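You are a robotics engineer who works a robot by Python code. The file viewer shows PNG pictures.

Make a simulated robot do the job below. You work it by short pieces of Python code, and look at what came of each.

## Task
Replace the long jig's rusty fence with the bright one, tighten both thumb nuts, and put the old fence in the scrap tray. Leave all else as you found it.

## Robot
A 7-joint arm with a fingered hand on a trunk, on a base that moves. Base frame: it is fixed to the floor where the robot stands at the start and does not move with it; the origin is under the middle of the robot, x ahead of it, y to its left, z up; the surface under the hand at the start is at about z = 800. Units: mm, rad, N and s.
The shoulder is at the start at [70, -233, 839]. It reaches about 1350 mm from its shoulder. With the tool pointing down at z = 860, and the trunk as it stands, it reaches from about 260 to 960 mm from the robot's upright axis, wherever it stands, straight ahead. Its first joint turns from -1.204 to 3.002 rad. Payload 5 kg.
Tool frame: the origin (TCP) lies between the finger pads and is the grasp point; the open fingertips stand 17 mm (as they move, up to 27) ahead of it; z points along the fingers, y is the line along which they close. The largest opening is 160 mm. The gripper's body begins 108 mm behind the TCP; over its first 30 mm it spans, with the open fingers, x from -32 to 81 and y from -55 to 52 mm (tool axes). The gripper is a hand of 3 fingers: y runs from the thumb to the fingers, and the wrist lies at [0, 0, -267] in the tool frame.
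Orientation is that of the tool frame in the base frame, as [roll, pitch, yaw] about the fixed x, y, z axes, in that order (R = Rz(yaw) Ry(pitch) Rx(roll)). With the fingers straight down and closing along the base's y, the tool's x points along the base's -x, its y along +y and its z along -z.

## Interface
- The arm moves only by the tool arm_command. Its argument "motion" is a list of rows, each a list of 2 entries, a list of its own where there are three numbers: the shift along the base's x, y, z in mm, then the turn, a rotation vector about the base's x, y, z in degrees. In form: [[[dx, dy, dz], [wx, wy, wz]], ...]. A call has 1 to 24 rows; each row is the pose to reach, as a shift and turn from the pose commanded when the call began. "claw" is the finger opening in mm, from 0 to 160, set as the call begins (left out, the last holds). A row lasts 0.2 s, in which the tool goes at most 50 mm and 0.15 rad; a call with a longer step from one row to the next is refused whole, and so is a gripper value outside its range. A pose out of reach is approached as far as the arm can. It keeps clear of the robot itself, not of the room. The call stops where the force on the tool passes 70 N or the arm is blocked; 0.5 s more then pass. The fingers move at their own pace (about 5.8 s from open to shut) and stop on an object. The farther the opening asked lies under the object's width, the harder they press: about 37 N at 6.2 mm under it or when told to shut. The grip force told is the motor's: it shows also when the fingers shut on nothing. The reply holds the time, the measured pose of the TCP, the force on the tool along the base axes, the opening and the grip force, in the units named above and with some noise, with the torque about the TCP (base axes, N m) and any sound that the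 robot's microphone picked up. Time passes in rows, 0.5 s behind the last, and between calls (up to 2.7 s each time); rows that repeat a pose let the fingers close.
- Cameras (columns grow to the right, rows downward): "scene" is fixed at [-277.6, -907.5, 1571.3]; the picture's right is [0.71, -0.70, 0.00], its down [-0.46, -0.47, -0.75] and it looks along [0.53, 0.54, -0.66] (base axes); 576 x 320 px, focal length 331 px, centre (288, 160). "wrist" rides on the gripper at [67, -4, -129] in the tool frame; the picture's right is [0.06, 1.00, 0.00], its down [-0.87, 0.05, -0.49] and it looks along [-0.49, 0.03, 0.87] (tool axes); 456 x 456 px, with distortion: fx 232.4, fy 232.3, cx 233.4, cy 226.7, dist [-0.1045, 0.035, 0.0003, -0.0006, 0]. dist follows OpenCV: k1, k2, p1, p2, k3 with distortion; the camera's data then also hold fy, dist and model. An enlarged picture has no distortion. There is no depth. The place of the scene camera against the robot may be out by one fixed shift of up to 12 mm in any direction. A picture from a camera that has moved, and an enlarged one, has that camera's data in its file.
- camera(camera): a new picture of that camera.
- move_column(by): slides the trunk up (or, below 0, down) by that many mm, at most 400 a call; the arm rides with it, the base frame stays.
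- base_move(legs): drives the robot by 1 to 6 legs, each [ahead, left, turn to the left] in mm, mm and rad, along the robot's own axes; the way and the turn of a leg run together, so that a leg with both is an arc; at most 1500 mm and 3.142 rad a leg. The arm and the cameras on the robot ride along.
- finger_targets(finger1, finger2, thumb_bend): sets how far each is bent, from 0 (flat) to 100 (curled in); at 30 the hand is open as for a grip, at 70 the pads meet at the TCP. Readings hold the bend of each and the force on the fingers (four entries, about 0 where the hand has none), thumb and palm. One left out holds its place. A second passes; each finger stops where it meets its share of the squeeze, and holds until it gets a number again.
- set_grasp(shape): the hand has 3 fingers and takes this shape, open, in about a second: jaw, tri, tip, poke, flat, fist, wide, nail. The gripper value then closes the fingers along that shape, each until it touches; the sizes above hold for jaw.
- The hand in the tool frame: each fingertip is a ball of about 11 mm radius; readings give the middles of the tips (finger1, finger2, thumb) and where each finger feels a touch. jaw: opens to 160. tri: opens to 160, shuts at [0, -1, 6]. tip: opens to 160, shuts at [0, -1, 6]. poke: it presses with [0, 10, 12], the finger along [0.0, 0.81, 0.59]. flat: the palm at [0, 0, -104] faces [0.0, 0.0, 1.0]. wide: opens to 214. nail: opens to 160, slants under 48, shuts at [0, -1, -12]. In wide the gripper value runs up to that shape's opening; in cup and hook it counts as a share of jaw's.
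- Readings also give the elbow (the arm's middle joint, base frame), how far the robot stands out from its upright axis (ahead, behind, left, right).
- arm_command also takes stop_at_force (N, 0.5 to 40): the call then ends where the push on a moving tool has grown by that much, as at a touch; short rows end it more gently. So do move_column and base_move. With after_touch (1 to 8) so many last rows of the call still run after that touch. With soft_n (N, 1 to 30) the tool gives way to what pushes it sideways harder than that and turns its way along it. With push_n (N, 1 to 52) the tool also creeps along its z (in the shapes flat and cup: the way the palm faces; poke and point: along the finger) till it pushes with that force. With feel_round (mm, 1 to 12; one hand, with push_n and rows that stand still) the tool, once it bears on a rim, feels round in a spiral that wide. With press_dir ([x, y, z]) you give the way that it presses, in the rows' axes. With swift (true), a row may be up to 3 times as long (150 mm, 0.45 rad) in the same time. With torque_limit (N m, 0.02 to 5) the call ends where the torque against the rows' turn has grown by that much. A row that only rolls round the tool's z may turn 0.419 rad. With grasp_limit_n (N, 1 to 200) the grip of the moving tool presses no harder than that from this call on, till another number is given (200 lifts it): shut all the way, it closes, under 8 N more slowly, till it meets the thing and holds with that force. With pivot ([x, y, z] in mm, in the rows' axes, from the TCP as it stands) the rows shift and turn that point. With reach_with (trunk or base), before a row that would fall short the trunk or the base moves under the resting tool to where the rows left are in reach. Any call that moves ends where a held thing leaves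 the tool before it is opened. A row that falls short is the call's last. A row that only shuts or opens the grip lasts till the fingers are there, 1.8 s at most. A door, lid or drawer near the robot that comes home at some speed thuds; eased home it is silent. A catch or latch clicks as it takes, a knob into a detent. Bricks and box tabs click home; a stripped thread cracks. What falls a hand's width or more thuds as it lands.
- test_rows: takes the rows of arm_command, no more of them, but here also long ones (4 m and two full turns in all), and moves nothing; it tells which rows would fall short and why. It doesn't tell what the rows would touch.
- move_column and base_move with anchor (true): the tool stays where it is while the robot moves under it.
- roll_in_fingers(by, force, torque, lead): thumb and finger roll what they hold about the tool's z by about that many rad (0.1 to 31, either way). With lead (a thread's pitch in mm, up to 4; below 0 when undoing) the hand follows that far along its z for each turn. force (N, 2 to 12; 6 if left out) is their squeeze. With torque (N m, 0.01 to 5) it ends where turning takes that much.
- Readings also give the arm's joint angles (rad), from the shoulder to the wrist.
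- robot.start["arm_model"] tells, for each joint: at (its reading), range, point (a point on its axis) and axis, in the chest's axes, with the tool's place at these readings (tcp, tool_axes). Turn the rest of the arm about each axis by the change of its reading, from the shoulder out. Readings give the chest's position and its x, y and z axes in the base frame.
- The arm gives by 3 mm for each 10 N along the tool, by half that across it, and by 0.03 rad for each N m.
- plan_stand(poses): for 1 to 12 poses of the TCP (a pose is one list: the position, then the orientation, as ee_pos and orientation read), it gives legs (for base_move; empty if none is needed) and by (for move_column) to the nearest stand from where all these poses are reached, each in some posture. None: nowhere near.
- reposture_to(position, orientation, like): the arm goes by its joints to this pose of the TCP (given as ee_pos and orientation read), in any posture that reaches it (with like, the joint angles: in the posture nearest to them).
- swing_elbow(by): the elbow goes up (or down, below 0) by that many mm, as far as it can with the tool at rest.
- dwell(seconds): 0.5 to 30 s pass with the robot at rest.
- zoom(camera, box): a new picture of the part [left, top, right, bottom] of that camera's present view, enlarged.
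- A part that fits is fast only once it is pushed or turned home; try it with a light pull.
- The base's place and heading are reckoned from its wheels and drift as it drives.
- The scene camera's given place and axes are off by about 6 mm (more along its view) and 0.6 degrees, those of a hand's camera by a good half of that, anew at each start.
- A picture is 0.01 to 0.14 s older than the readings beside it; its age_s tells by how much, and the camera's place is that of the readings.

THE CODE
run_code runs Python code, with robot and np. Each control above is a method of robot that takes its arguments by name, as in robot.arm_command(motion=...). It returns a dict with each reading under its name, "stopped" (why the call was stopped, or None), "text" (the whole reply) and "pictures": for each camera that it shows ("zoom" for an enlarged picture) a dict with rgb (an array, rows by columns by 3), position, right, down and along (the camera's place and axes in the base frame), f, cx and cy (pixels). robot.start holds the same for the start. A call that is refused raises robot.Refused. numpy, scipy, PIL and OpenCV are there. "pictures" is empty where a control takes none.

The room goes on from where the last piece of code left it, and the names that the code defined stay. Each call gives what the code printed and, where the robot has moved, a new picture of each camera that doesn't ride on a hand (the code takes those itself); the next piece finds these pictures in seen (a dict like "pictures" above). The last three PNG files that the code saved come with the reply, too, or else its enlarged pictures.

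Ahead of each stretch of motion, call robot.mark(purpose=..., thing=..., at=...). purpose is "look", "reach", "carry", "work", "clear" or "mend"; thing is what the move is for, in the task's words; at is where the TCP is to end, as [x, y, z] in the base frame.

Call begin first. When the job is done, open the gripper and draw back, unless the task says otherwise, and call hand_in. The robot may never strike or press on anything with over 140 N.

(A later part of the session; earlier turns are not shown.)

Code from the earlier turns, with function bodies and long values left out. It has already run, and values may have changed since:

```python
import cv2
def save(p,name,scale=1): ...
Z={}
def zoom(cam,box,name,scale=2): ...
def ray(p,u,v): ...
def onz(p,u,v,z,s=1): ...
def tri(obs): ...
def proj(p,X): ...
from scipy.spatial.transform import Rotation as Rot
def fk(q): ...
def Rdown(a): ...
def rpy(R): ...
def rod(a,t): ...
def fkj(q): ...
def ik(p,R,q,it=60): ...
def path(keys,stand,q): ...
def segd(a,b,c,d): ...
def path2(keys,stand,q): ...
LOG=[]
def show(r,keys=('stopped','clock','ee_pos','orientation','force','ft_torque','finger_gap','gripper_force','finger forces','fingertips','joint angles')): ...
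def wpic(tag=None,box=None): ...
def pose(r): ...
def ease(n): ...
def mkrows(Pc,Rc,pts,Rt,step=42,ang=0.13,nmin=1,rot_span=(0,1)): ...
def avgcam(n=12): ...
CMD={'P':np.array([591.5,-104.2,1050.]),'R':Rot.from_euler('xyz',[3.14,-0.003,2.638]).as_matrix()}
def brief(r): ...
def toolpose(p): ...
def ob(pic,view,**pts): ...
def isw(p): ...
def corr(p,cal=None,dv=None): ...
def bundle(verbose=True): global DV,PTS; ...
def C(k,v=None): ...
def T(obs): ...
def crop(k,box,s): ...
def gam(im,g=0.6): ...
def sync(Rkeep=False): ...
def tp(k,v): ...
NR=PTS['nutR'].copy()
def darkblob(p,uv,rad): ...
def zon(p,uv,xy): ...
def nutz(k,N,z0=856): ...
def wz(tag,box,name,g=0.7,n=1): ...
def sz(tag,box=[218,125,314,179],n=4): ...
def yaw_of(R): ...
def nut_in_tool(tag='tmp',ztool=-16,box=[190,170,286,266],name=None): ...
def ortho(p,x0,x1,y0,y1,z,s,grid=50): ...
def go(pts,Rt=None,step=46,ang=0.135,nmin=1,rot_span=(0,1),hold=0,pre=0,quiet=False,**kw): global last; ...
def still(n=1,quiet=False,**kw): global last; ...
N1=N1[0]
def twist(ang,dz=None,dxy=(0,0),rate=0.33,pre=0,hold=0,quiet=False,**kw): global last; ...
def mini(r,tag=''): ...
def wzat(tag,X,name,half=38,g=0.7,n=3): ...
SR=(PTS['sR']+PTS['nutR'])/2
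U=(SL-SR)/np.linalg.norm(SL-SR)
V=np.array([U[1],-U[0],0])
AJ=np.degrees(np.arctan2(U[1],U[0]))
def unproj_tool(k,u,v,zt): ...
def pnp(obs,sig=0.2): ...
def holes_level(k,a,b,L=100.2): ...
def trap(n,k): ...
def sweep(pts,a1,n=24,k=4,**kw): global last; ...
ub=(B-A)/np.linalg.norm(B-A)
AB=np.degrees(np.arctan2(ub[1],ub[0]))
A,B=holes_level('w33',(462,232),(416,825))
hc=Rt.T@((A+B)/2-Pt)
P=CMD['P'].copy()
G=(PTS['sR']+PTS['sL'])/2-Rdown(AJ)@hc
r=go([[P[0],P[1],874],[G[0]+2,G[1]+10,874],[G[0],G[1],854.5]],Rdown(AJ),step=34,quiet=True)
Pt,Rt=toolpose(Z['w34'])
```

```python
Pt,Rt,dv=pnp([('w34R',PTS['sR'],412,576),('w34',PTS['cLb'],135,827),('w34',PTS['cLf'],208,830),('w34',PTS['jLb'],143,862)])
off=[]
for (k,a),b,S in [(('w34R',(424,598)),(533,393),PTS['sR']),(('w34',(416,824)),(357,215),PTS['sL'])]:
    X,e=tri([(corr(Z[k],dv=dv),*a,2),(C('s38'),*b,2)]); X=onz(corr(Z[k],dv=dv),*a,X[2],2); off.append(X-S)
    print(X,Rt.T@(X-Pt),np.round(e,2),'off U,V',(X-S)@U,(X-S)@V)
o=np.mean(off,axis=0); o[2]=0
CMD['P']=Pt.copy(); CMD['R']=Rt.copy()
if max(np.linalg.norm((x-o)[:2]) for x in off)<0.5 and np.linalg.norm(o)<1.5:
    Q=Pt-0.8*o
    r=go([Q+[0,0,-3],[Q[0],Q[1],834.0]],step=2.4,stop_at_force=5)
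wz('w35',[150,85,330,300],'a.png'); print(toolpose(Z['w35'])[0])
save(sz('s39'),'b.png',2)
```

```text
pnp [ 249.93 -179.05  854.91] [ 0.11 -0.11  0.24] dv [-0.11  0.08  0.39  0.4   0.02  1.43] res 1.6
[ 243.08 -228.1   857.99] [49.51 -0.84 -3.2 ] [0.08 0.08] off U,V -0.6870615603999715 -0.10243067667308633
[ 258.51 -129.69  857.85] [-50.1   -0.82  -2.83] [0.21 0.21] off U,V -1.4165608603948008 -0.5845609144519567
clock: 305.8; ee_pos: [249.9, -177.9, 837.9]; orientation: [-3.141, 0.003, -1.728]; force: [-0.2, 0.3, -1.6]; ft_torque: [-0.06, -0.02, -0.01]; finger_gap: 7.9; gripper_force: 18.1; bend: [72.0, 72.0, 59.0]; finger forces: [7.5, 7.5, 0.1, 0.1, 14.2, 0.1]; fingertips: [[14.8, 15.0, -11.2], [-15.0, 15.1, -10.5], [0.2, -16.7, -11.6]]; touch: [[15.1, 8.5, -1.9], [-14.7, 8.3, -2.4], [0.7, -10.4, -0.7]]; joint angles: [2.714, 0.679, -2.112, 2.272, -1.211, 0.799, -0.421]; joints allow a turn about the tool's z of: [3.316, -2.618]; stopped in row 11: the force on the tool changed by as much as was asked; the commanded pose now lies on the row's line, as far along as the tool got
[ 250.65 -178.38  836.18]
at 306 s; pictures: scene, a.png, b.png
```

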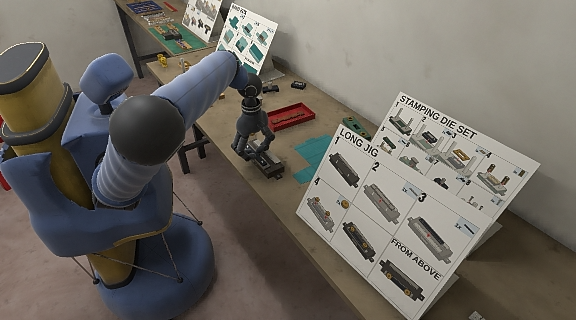

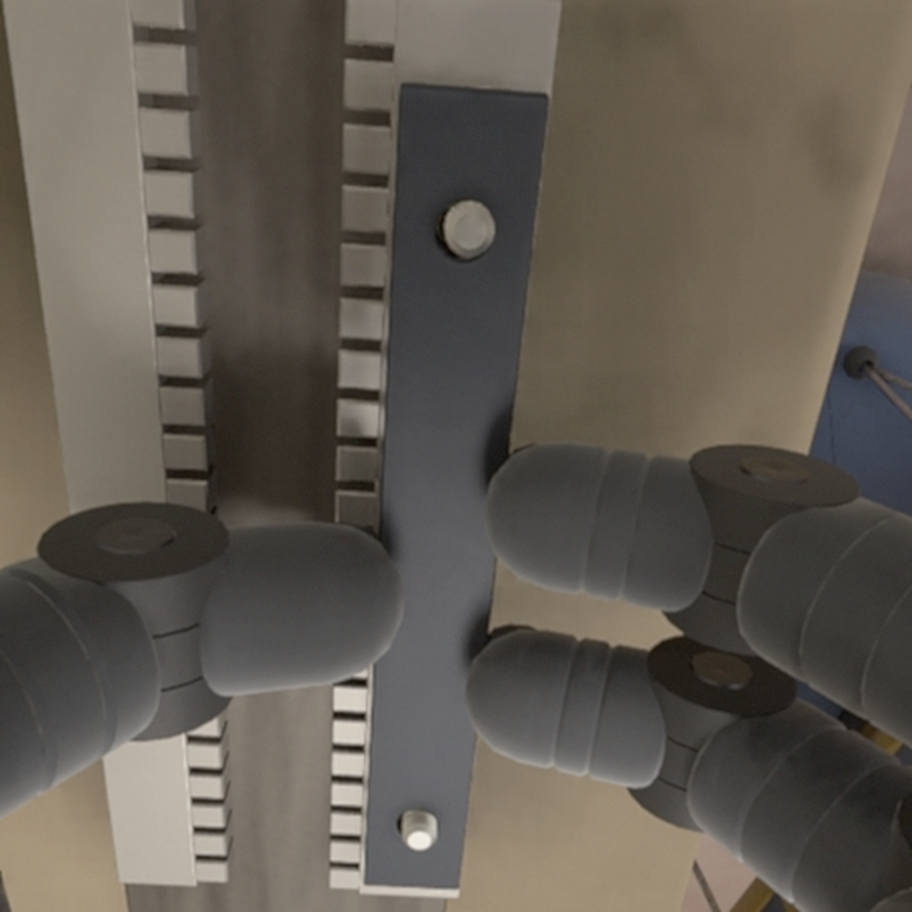

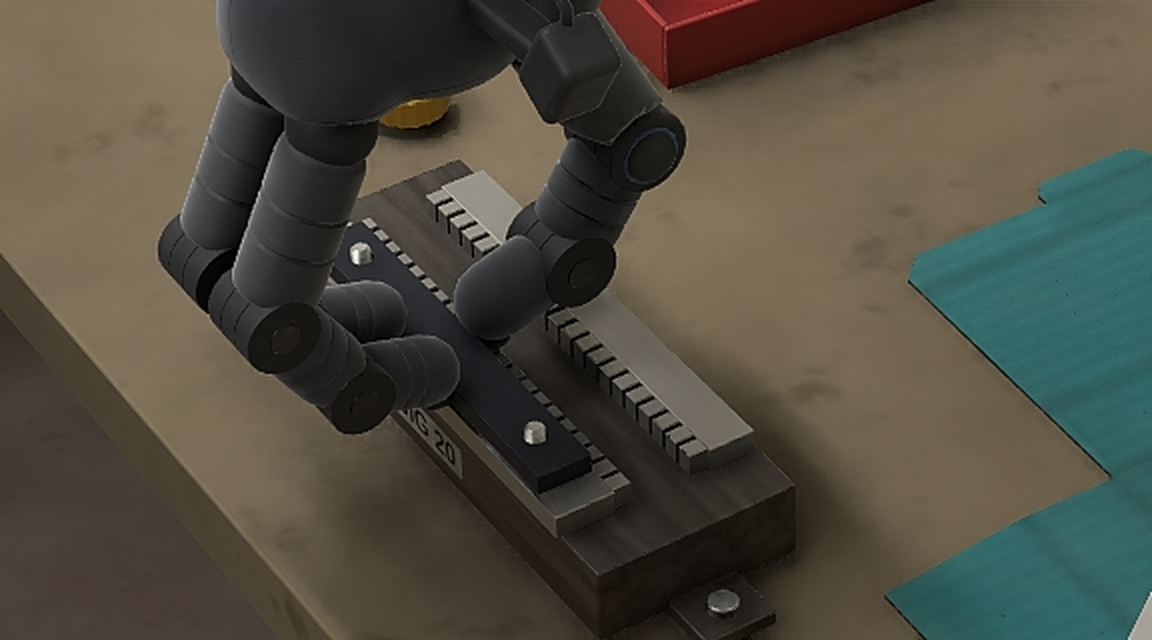

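```python
robot.mark(purpose='clear',thing='clamp bar of the long jig',at=[250.5,-178,865])
r=still(2,claw=22,quiet=True); mini(r)
robot.mark(purpose='reach',thing='right thumb nut',at=[348.4,-38,800])
P=CMD['P'].copy()
r=go([[P[0],P[1],868],[N1[0],N1[1],868],[N1[0],N1[1],808]],Rdown(AJ),step=36,claw=34,quiet=True); mini(r)
Pt,Rt=toolpose(wpic()); zt=-(814.6-(Pt[2]+r['ee_pos'][2])/2); n=nut_in_tool(ztool=zt,name='a.png'); print(n,Pt)
save(sz('s40',[205,115,301,169]),'b.png',2)
```

```text
307.2 [249.9, -178.1, 837.6] [-3.141, 0.003, -1.726] F [-0.7, 0.0, 0.0] T [0.0, 0.02, -0.01] gap 20.7 g 0.1 j -1.211 -0.421 None []
 309.4 [348.6, -38.8, 809.3] [3.138, -0.003, -1.731] F [-0.6, -0.1, 0.1] T [-0.01, -0.01, 0.0] gap 32.5 g 0.1 j -1.072 -0.134 None []
[-1.17 -0.07 -5.41] [347.54 -39.42 809.09]
at 309 s; pictures: scene, a.png, b.png
```

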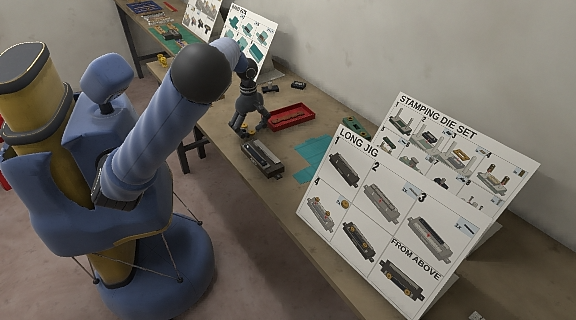

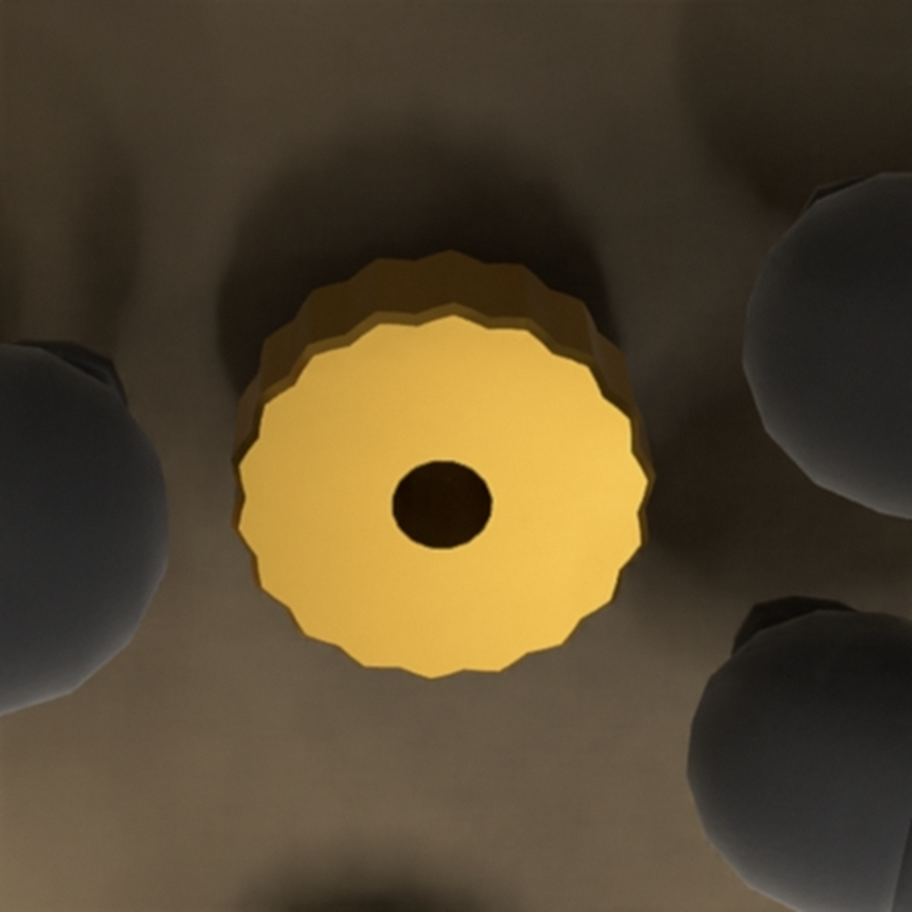

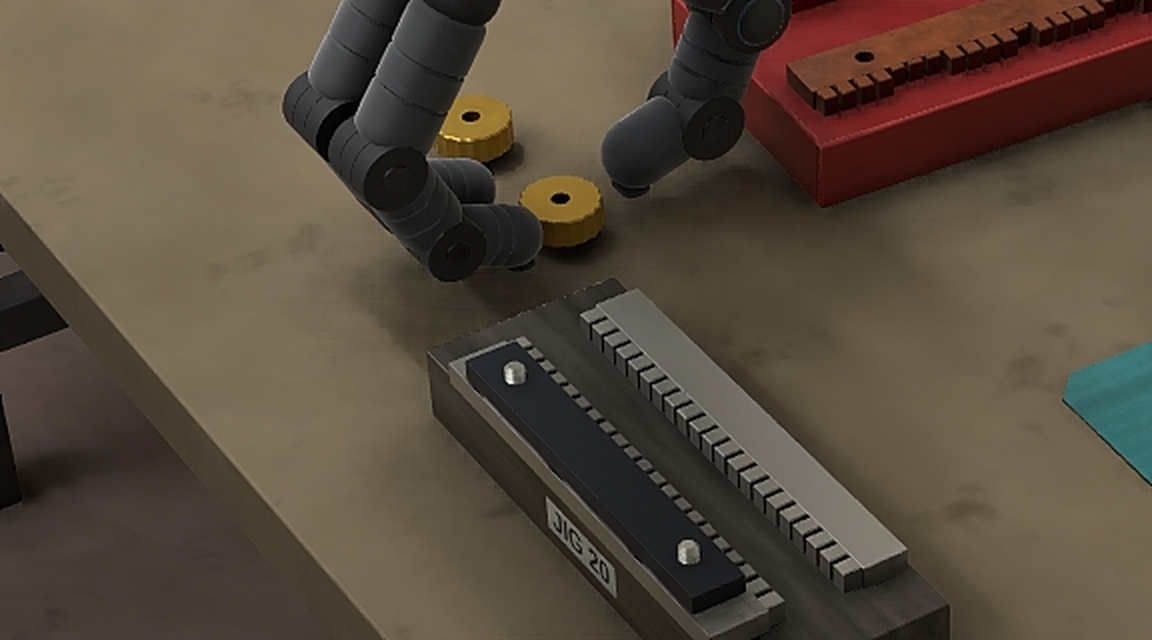

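```python
sync(); P=CMD['P']+CMD['R']@np.array([n[0],n[1]-0.3,0]); P[2]=799.7
r=go(P,Rdown(AJ),step=4,claw=27,quiet=True); mini(r)
print(nut_in_tool(ztool=-14.9,name='c.png'))
r=still(4,claw=0,grasp_limit_n=12)
print(nut_in_tool(ztool=-14.9,name='a.png'))
```

```text
310.7 [349.3, -36.8, 799.9] [-3.141, 0.004, -1.738] F [0.1, 0.0, 0.7] T [0.01, 0.04, -0.02] gap 25.1 g 0.0 j -1.061 -0.113 None []
[ -0.72   3.77 -14.9 ]
clock: 312.2; ee_pos: [349.3, -36.8, 799.9]; orientation: [-3.141, 0.004, -1.738]; force: [-0.5, -0.9, 0.1]; mean force: [-0.05, -0.03, 0.27]; ft_torque: [0.03, 0.01, -0.01]; finger_gap: 16.5; gripper_force: 12.3; bend: [71.0, 71.0, 56.0]; finger forces: [5.1, 4.3, 0.0, 0.0, 9.3, 0.1]; fingertips: [[15.0, 18.3, -12.5], [-15.5, 18.2, -12.1], [0.1, -20.7, -13.5]]; touch: [[10.0, 11.9, -11.6], [-9.1, 12.8, -11.8], [0.5, -11.2, -12.9]]; joint angles: [2.531, 0.407, -1.955, 2.183, -1.063, 0.726, -0.113]; joints allow a turn about the tool's z of: [3.142, -2.967]
[ -0.3    2.53 -14.9 ]
at 312 s; pictures: scene, c.png, a.png
```

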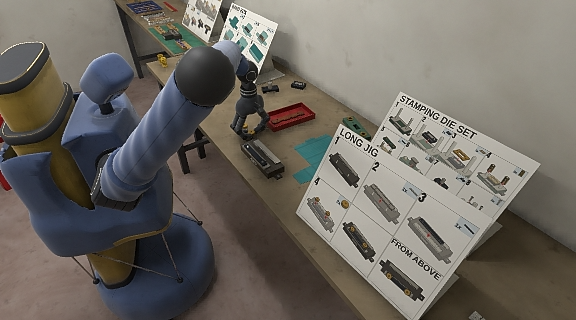

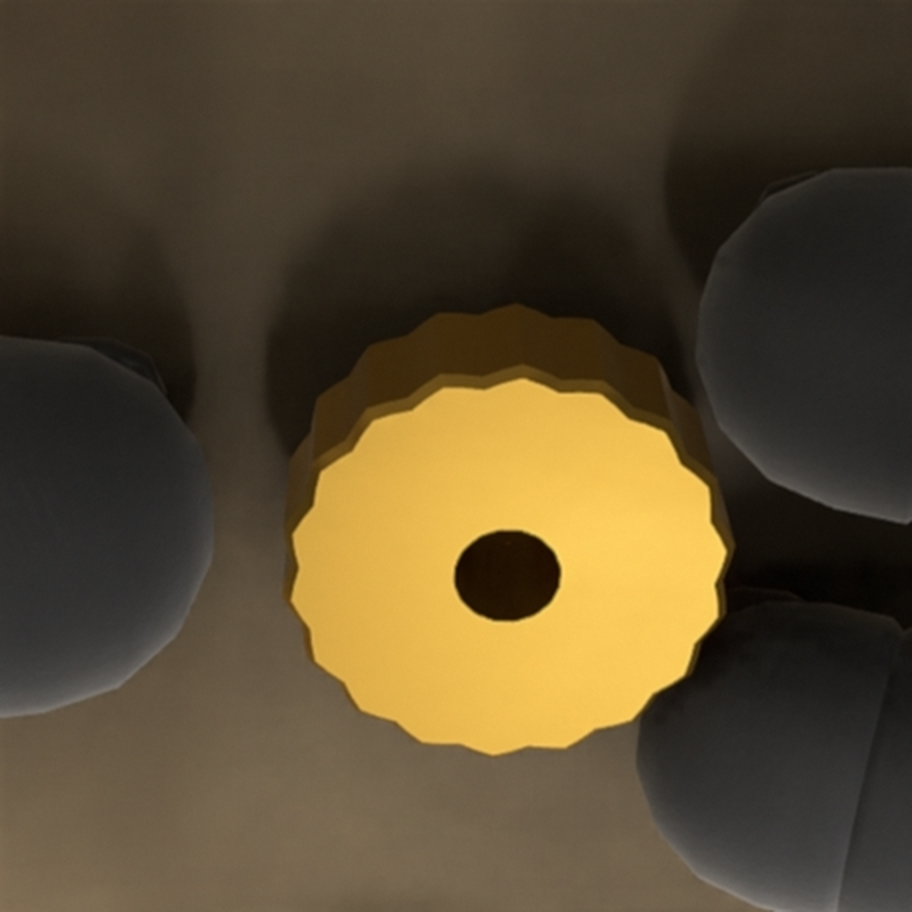

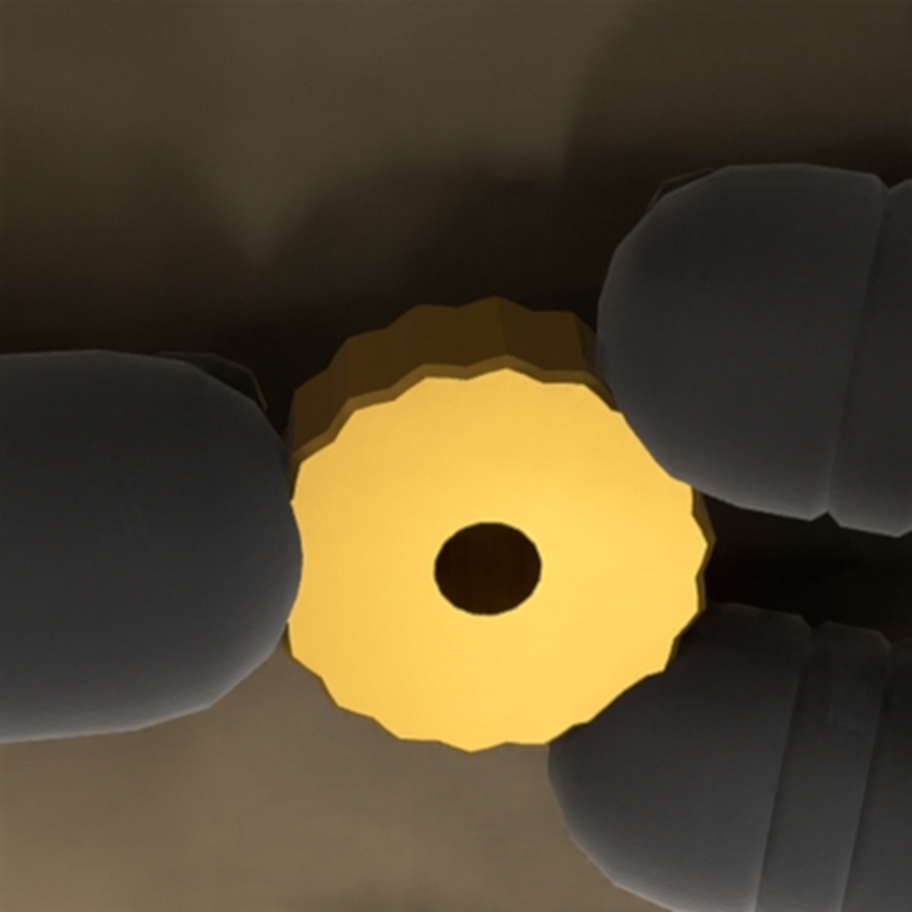

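```python
sync(); P=CMD['P'].copy(); nt=np.array([-0.3,2.5,0]); G=SR-Rdown(195)@nt
robot.mark(purpose='carry',thing='right thumb nut',at=[float(G[0]),float(G[1]),844])
r=sweep([[P[0],P[1],882],[G[0],G[1],882],[G[0],G[1],852]],195,n=18,k=4)
print(nut_in_tool(ztool=-14.9,name='c.png')); Z['w36n']=Z['tmp']
wz('w36',[120,90,350,320],'a.png'); print(toolpose(Z['w36'])[0])
save(sz('s41'),'b.png',2)
```

```text
clock: 316.2; ee_pos: [242.7, -224.4, 851.5]; orientation: [-3.137, -0.005, 0.267]; force: [-0.3, 0.0, -0.3]; ft_torque: [0.0, 0.0, -0.01]; finger_gap: 16.1; gripper_force: 12.1; bend: [71.0, 71.0, 56.0]; finger forces: [5.4, 4.5, 0.1, 0.1, 9.6, 0.1]; fingertips: [[15.0, 18.3, -12.5], [-15.5, 18.2, -12.1], [-0.8, -20.7, -14.3]]; touch: [[10.1, 11.3, -11.8], [-8.8, 13.3, -12.7], [0.7, -10.6, -12.3]]; joint angles: [2.763, 0.723, -2.192, 2.232, -1.267, 0.806, -2.555]; joints allow a turn about the tool's z of: [5.585, -0.349]
[ -0.26   2.36 -14.9 ]
[ 242.06 -224.71  850.16]
at 316 s; pictures: scene, c.png, a.png, b.png
```

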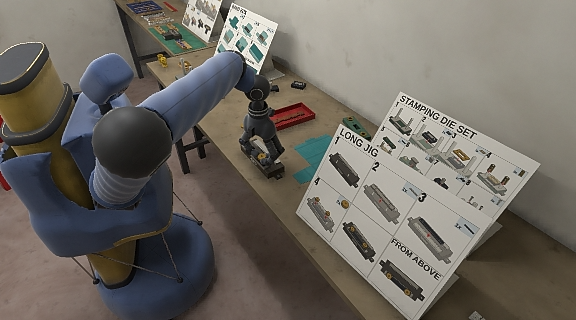

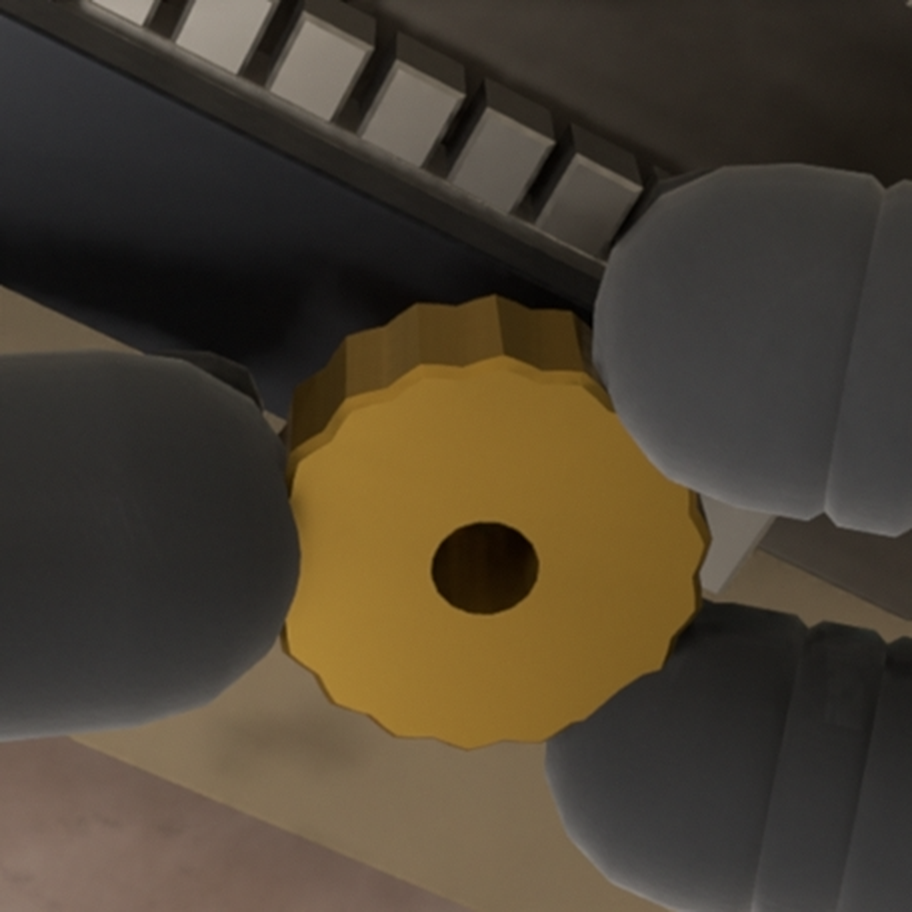

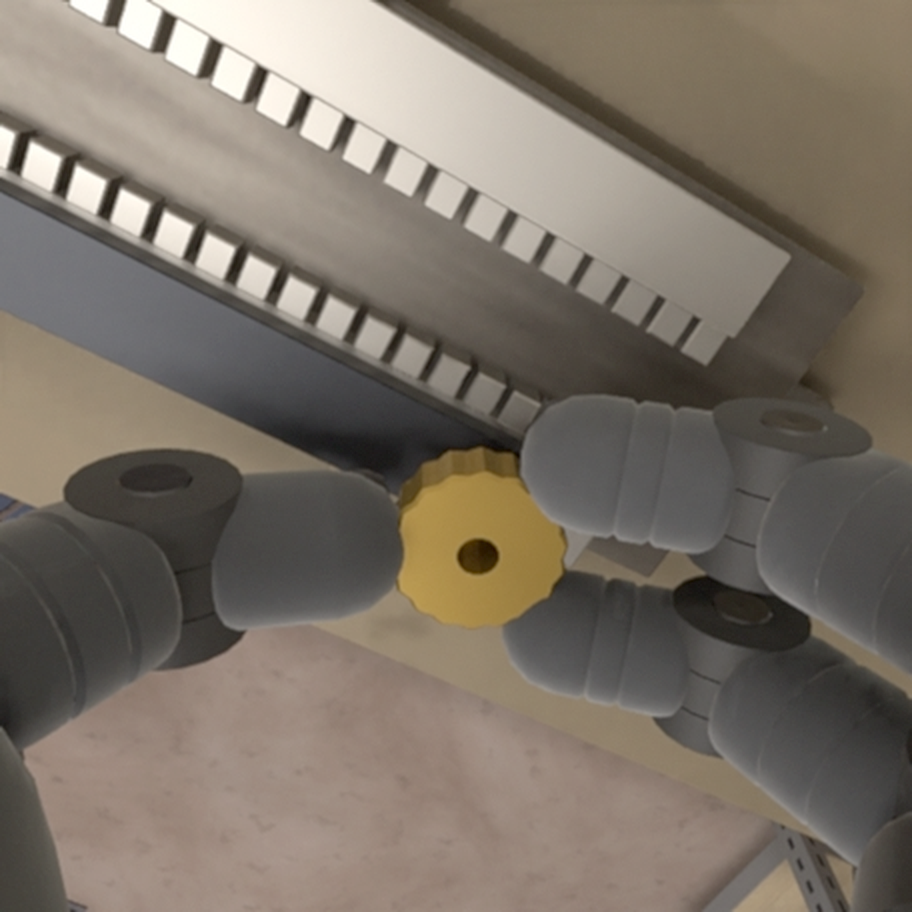

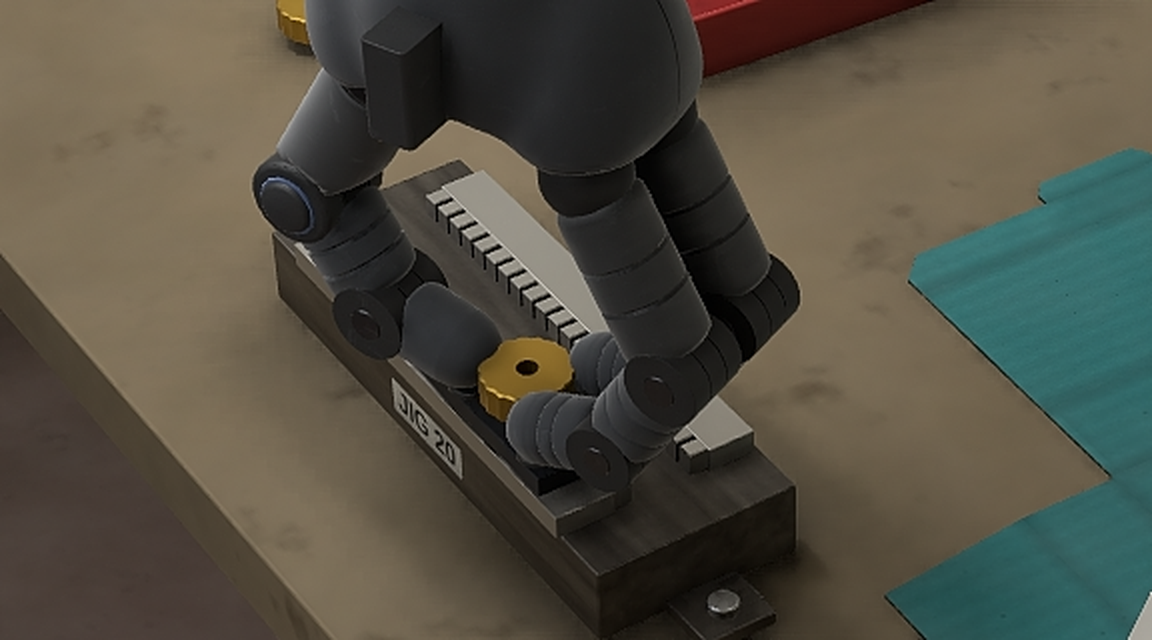

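```python
def nut3d(obs,kw,ks,guess):
    Pt,Rt,dv=pnp(obs); cw=corr(Z[kw],dv=dv); cs=C(ks)
    uw=darkblob(cw,proj(cw,Pt+Rt@np.array([0,1.2,-15])),cw['f']*0.041); us=darkblob(cs,np.array(guess)/2,9)
    X,e=tri([(cw,*uw,1),(cs,*us,1)]); print('nut',X,np.round(e,2),'tool',Rt.T@(X-Pt),uw*2,us*2); return X,Pt,Rt
Xref,_,_=nut3d([('w5',PTS['cRb'],865,118),('w5',PTS['cRf'],793,222),('w5',PTS['ctR'],757,256)],'w5','s7',(532,387))
X,Pt,Rt=nut3d([('w36',PTS['cRb'],791,257),('w36',PTS['cRf'],737,338),('w36',PTS['ctR'],706,365),('w36',PTS['jRb'],863,289),('w36',PTS['jRf'],649,577)],'w36n','s41',(526,367))
print(SR,PTS['sR'],NR)
```

```text
pnp [ 243.98 -225.93  844.07] [  0.26  -0.87 114.94] dv [ 0.61  0.69 -0.63  0.09 -0.1  -0.39] res 1.0
nut [ 243.52 -226.91  858.99] [0.04 0.04] tool [ -0.61   0.65 -14.94] [470.02 480.18] [531.75 387.65]
pnp [ 243.38 -222.58  850.92] [ -0.08  -0.33 114.39] dv [ 1.32  2.13  0.76 -1.32  0.34  1.77] res 2.8
nut [ 243.49 -225.17  865.27] [0.1 0.1] tool [ -0.52   2.49 -14.36] [485.17 568.1 ] [527.12 367.97]
[ 243.41 -227.25  845.3 ] [ 243.29 -227.43  845.39] [ 243.48 -227.16  855.09]
at 316 s; pictures: none, as the robot has not moved
```

```python
CMD['P']=Pt.copy(); CMD['R']=Rt.copy()
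r=go(Pt+[0,-1.7,-4.0],Rdown(195),step=2.5,quiet=True); mini(r)
print(nut_in_tool(ztool=-14.9)); Z['w37n']=Z['tmp']
wz('w37',[120,90,350,320],'a.png'); print(toolpose(Z['w37'])[0])
save(sz('s42'),'b.png',2)
def track(k0,k1,obs):
    g0=cv2.cvtColor(Z[k0]['rgb'],cv2.COLOR_RGB2GRAY); g1=cv2.cvtColor(Z[k1]['rgb'],cv2.COLOR_RGB2GRAY)
    p0=np.array([[o[2]/2-.5,o[3]/2-.5] for o in obs],np.float32)[:,None]
    p1,st,er=cv2.calcOpticalFlowPyrLK(g0,g1,p0,None,winSize=(13,13),maxLevel=2)
    return [(k1,o[1],2*(q[0,0]+.5),2*(q[0,1]+.5)) for o,q in zip(obs,p1)]
o36=[('w36',PTS['cRb'],791,257),('w36',PTS['cRf'],737,338),('w36',PTS['ctR'],706,365)]
o37=track('w36','w37',o36); print([o[2:] for o in o37])
X,Pt,Rt=nut3d(o37,'w37n','s42',(531,380))
```

```text
316.9 [242.4, -224.6, 846.9] [3.141, 0.002, 0.265] F [0.1, 0.1, -0.8] T [0.02, -0.01, 0.02] gap 16.1 g 12.0 j -1.269 -2.555 None []
[ -0.28   2.36 -14.9 ]
[ 245.83 -226.2   845.38]
[(np.float32(786.54645), np.float32(264.77747)), (np.float32(733.3636), np.float32(344.1828)), (np.float32(701.144), np.float32(372.565))]
pnp [ 244.21 -224.39  845.82] [  0.08  -0.1  114.3 ] dv [-1.62  1.8   0.44  0.02 -0.05 -0.24] res 2.5
nut [ 244.84 -226.58  861.34] [0.07 0.07] tool [  0.05   2.24 -15.52] [485.02 568.31] [534.06 378.65]
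at 317 s; pictures: scene, a.png, b.png
```

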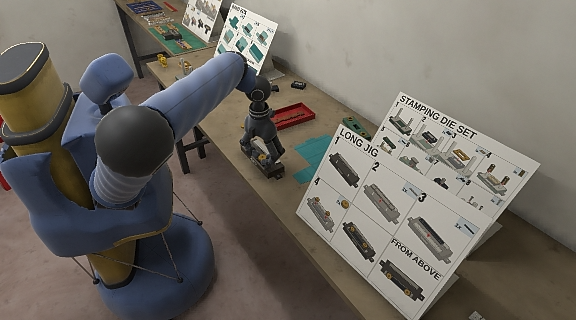

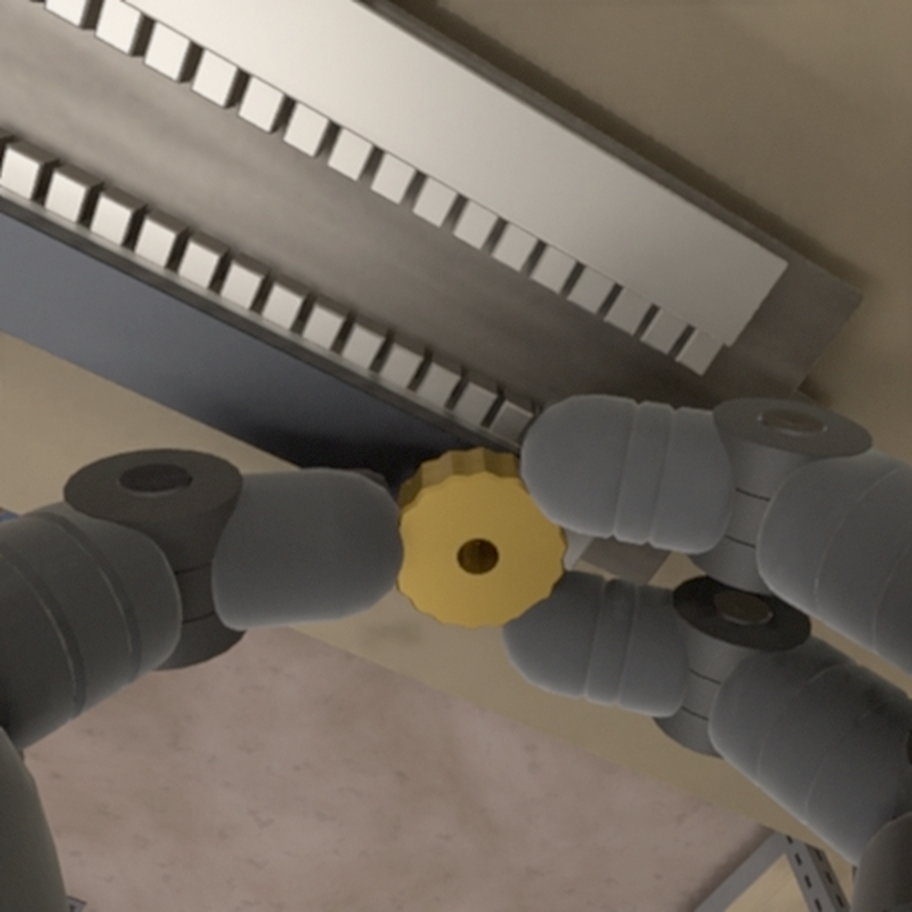

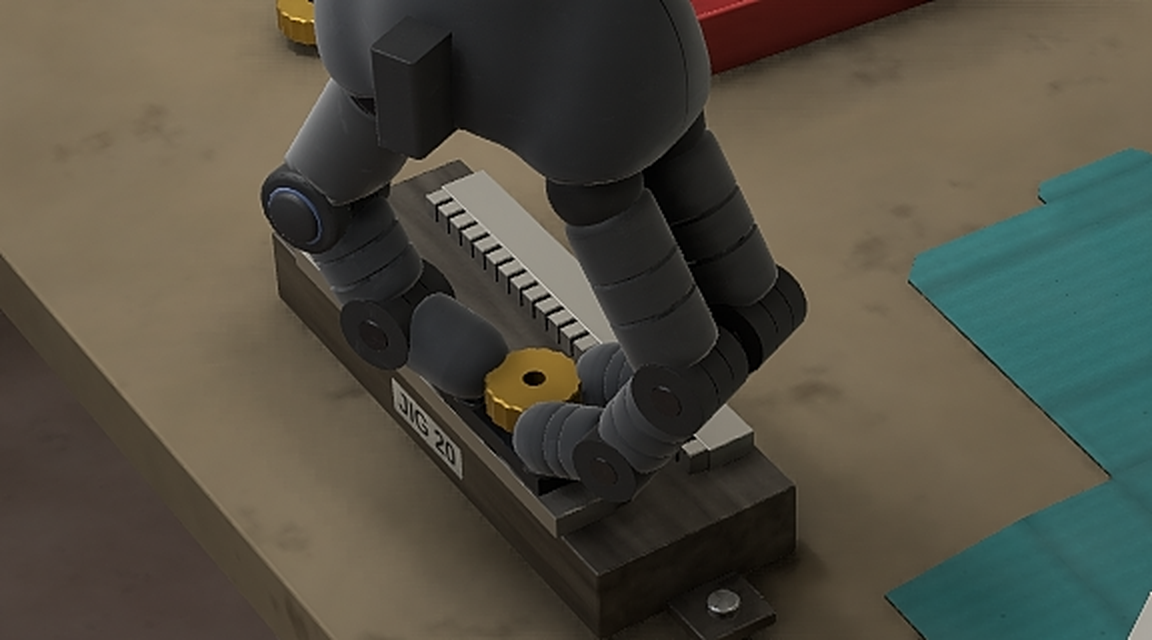

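```python
r=robot.arm_command(motion=[[[-0.9,-0.2,-0.5],[0,0,0]],[[-0.9,-0.2,-1.8],[0,0,0]],[[-0.9,-0.2,-3.4],[0,0,0]],[[-0.9,-0.2,-3.4],[0,0,0]]]); last=r; brief(r)
print(nut_in_tool(ztool=-14.9,name='c.png')); Z['w38n']=Z['tmp']
wz('w38',[120,90,350,320],'a.png'); save(sz('s43'),'b.png',2)
X,Pt,Rt=nut3d(track('w37','w38',o37),'w38n','s43',(532,386)); print(nutz('s43',NR,859.3))
```

```text
clock: 317.7; ee_pos: [242.4, -225.1, 843.9]; orientation: [3.141, 0.002, 0.263]; force: [-1.3, -0.6, 1.7]; ft_torque: [0.0, -0.02, 0.0]; finger_gap: 16.0; gripper_force: 12.0; bend: [72.0, 71.0, 56.0]; finger forces: [5.7, 5.5, 0.1, 0.0, 9.6, 0.0]; fingertips: [[15.0, 18.3, -12.5], [-15.5, 18.2, -12.1], [-0.2, -20.6, -13.1]]; touch: [[10.1, 11.2, -11.4], [-9.0, 12.8, -12.4], [0.7, -11.5, -12.8]]; joint angles: [2.754, 0.721, -2.194, 2.236, -1.267, 0.798, -2.552]; joints allow a turn about the tool's z of: [5.585, -0.349]
[ -0.61   2.38 -14.9 ]
pnp [ 243.12 -224.6   843.36] [  0.03   0.04 114.37] dv [ 0.74  1.43 -0.3   0.08 -0.11  0.17] res 1.9
nut [ 243.56 -226.82  859.09] [0.06 0.06] tool [ -0.16   2.26 -15.74] [484.99 573.09] [531.57 387.15]
[859.38   0.21]
at 318 s; pictures: scene, c.png, a.png, b.png
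```

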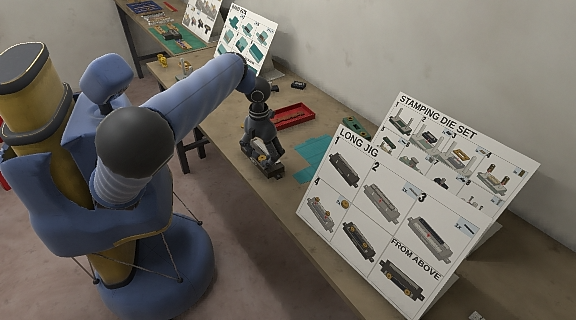

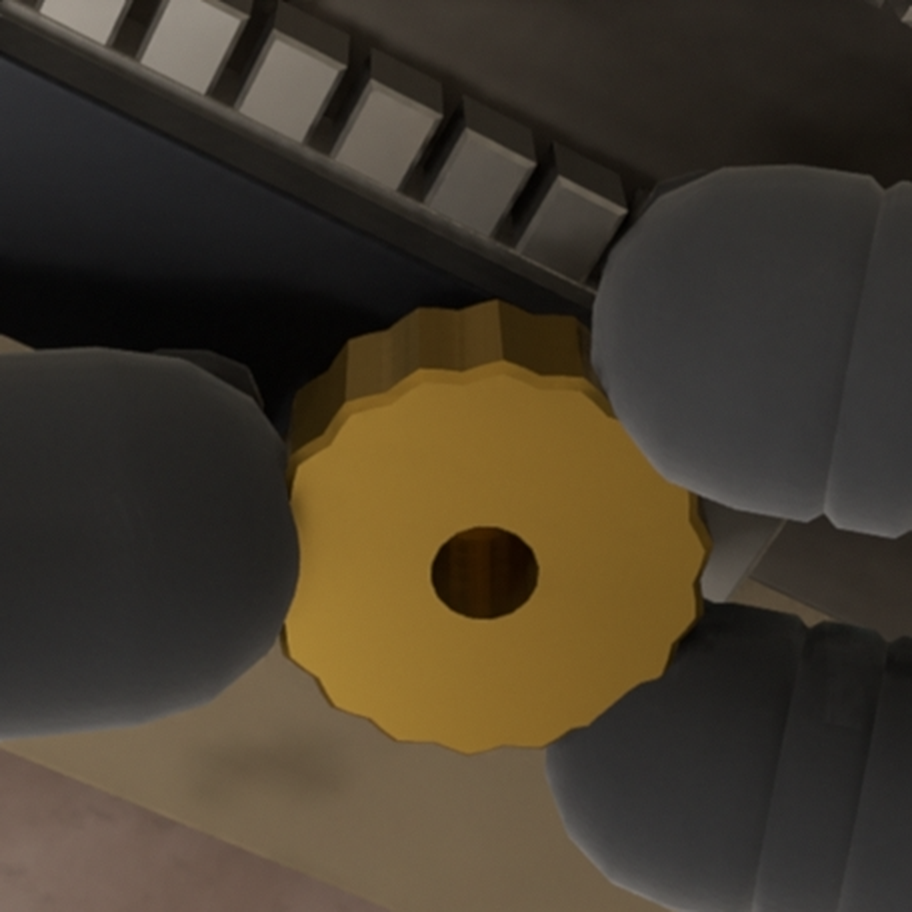

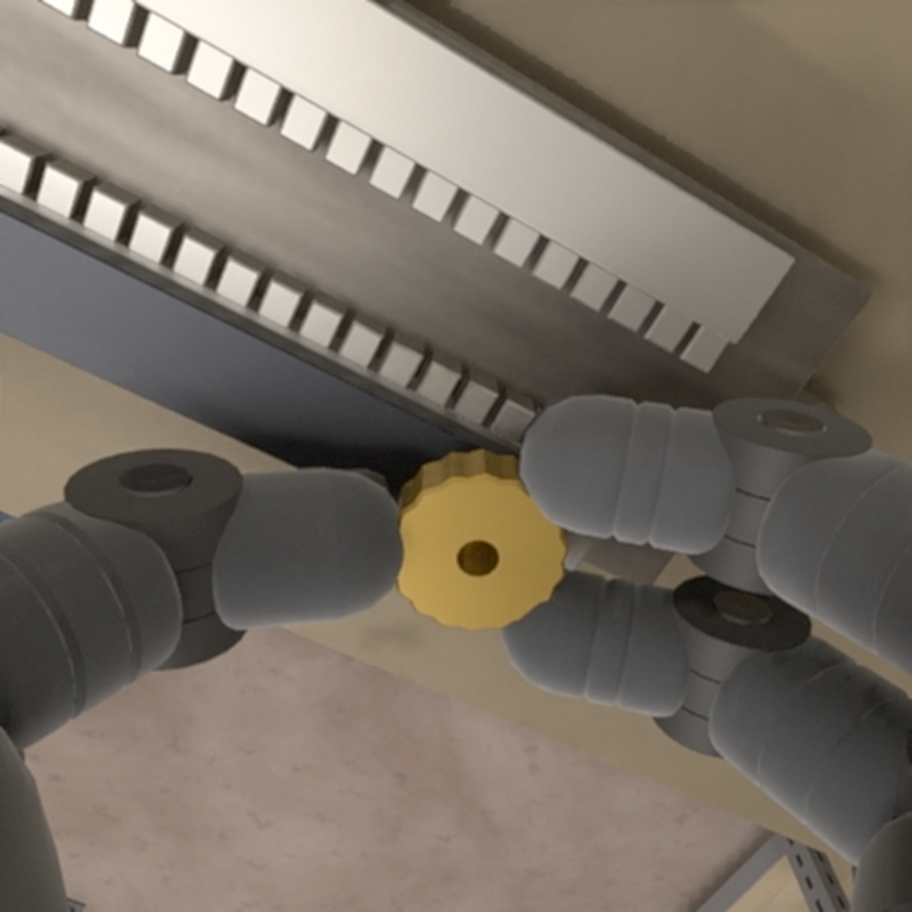

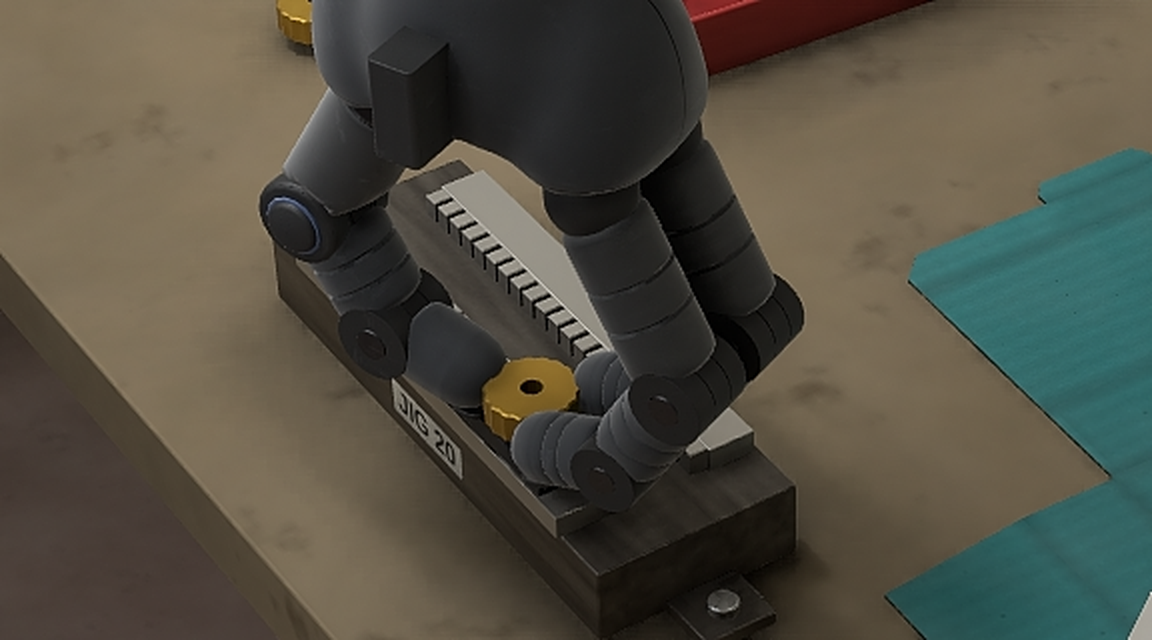

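```python
CMD['P']=Pt.copy(); CMD['R']=Rdown(195)
def twist_about(ang,off,dz,push=0,rate=0.25,quiet=False,**kw):
    global last
    n=1
    while np.abs(np.diff(np.r_[0,ease(n)])*ang).max()>rate: n+=1
    o=CMD['R']@np.array([off[0],off[1],0]); rows=[]
    for i,s in enumerate(ease(n)):
        d=o-Rot.from_rotvec([0,0,ang*s]).apply(o); d[2]=dz*s-push*min(1,(i+1)/2)
        rows.append([d.tolist(),[0,0,float(np.degrees(ang*s))]])
    r=robot.arm_command(motion=rows,**kw); last=r; LOG.append(r['text'])
    if r['stopped']: sync()
    else: CMD['R']=Rot.from_rotvec([0,0,ang]).as_matrix()@CMD['R']; CMD['P']=CMD['P']+d
    if not quiet: brief(r)
    return r
robot.mark(purpose='work',thing='right thumb nut',at=[243.5,-227.1,840.5])
r=twist_about(-3.25,(-0.2,2.3),-0.52,push=0.7,torque_limit=0.2)
print(nut_in_tool(ztool=-15.3,name='a.png')); save(sz('s44'),'b.png',2); print(nutz('s44',NR,859))
```

```text
clock: 321.6; ee_pos: [242.4, -232.2, 842.9]; orientation: [3.138, 0.001, -2.988]; force: [0.4, 3.0, 0.7]; ft_torque: [-0.03, 0.01, 0.01]; finger_gap: 16.3; gripper_force: 12.2; bend: [72.0, 71.0, 57.0]; finger forces: [7.5, 6.3, 0.0, 0.1, 9.1, 0.1]; fingertips: [[15.0, 18.3, -12.5], [-15.5, 18.2, -12.1], [0.3, -19.6, -14.0]]; touch: [[9.8, 12.0, -10.9], [-9.0, 12.4, -11.4], [1.2, -10.7, -13.8]]; joint angles: [2.684, 0.757, -2.107, 2.225, -1.353, 0.78, 0.677]; joints allow a turn about the tool's z of: [2.269, -3.665]
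[ -0.45   2.86 -15.3 ]
[858.8    0.23]
at 322 s; pictures: scene, a.png, b.png
```

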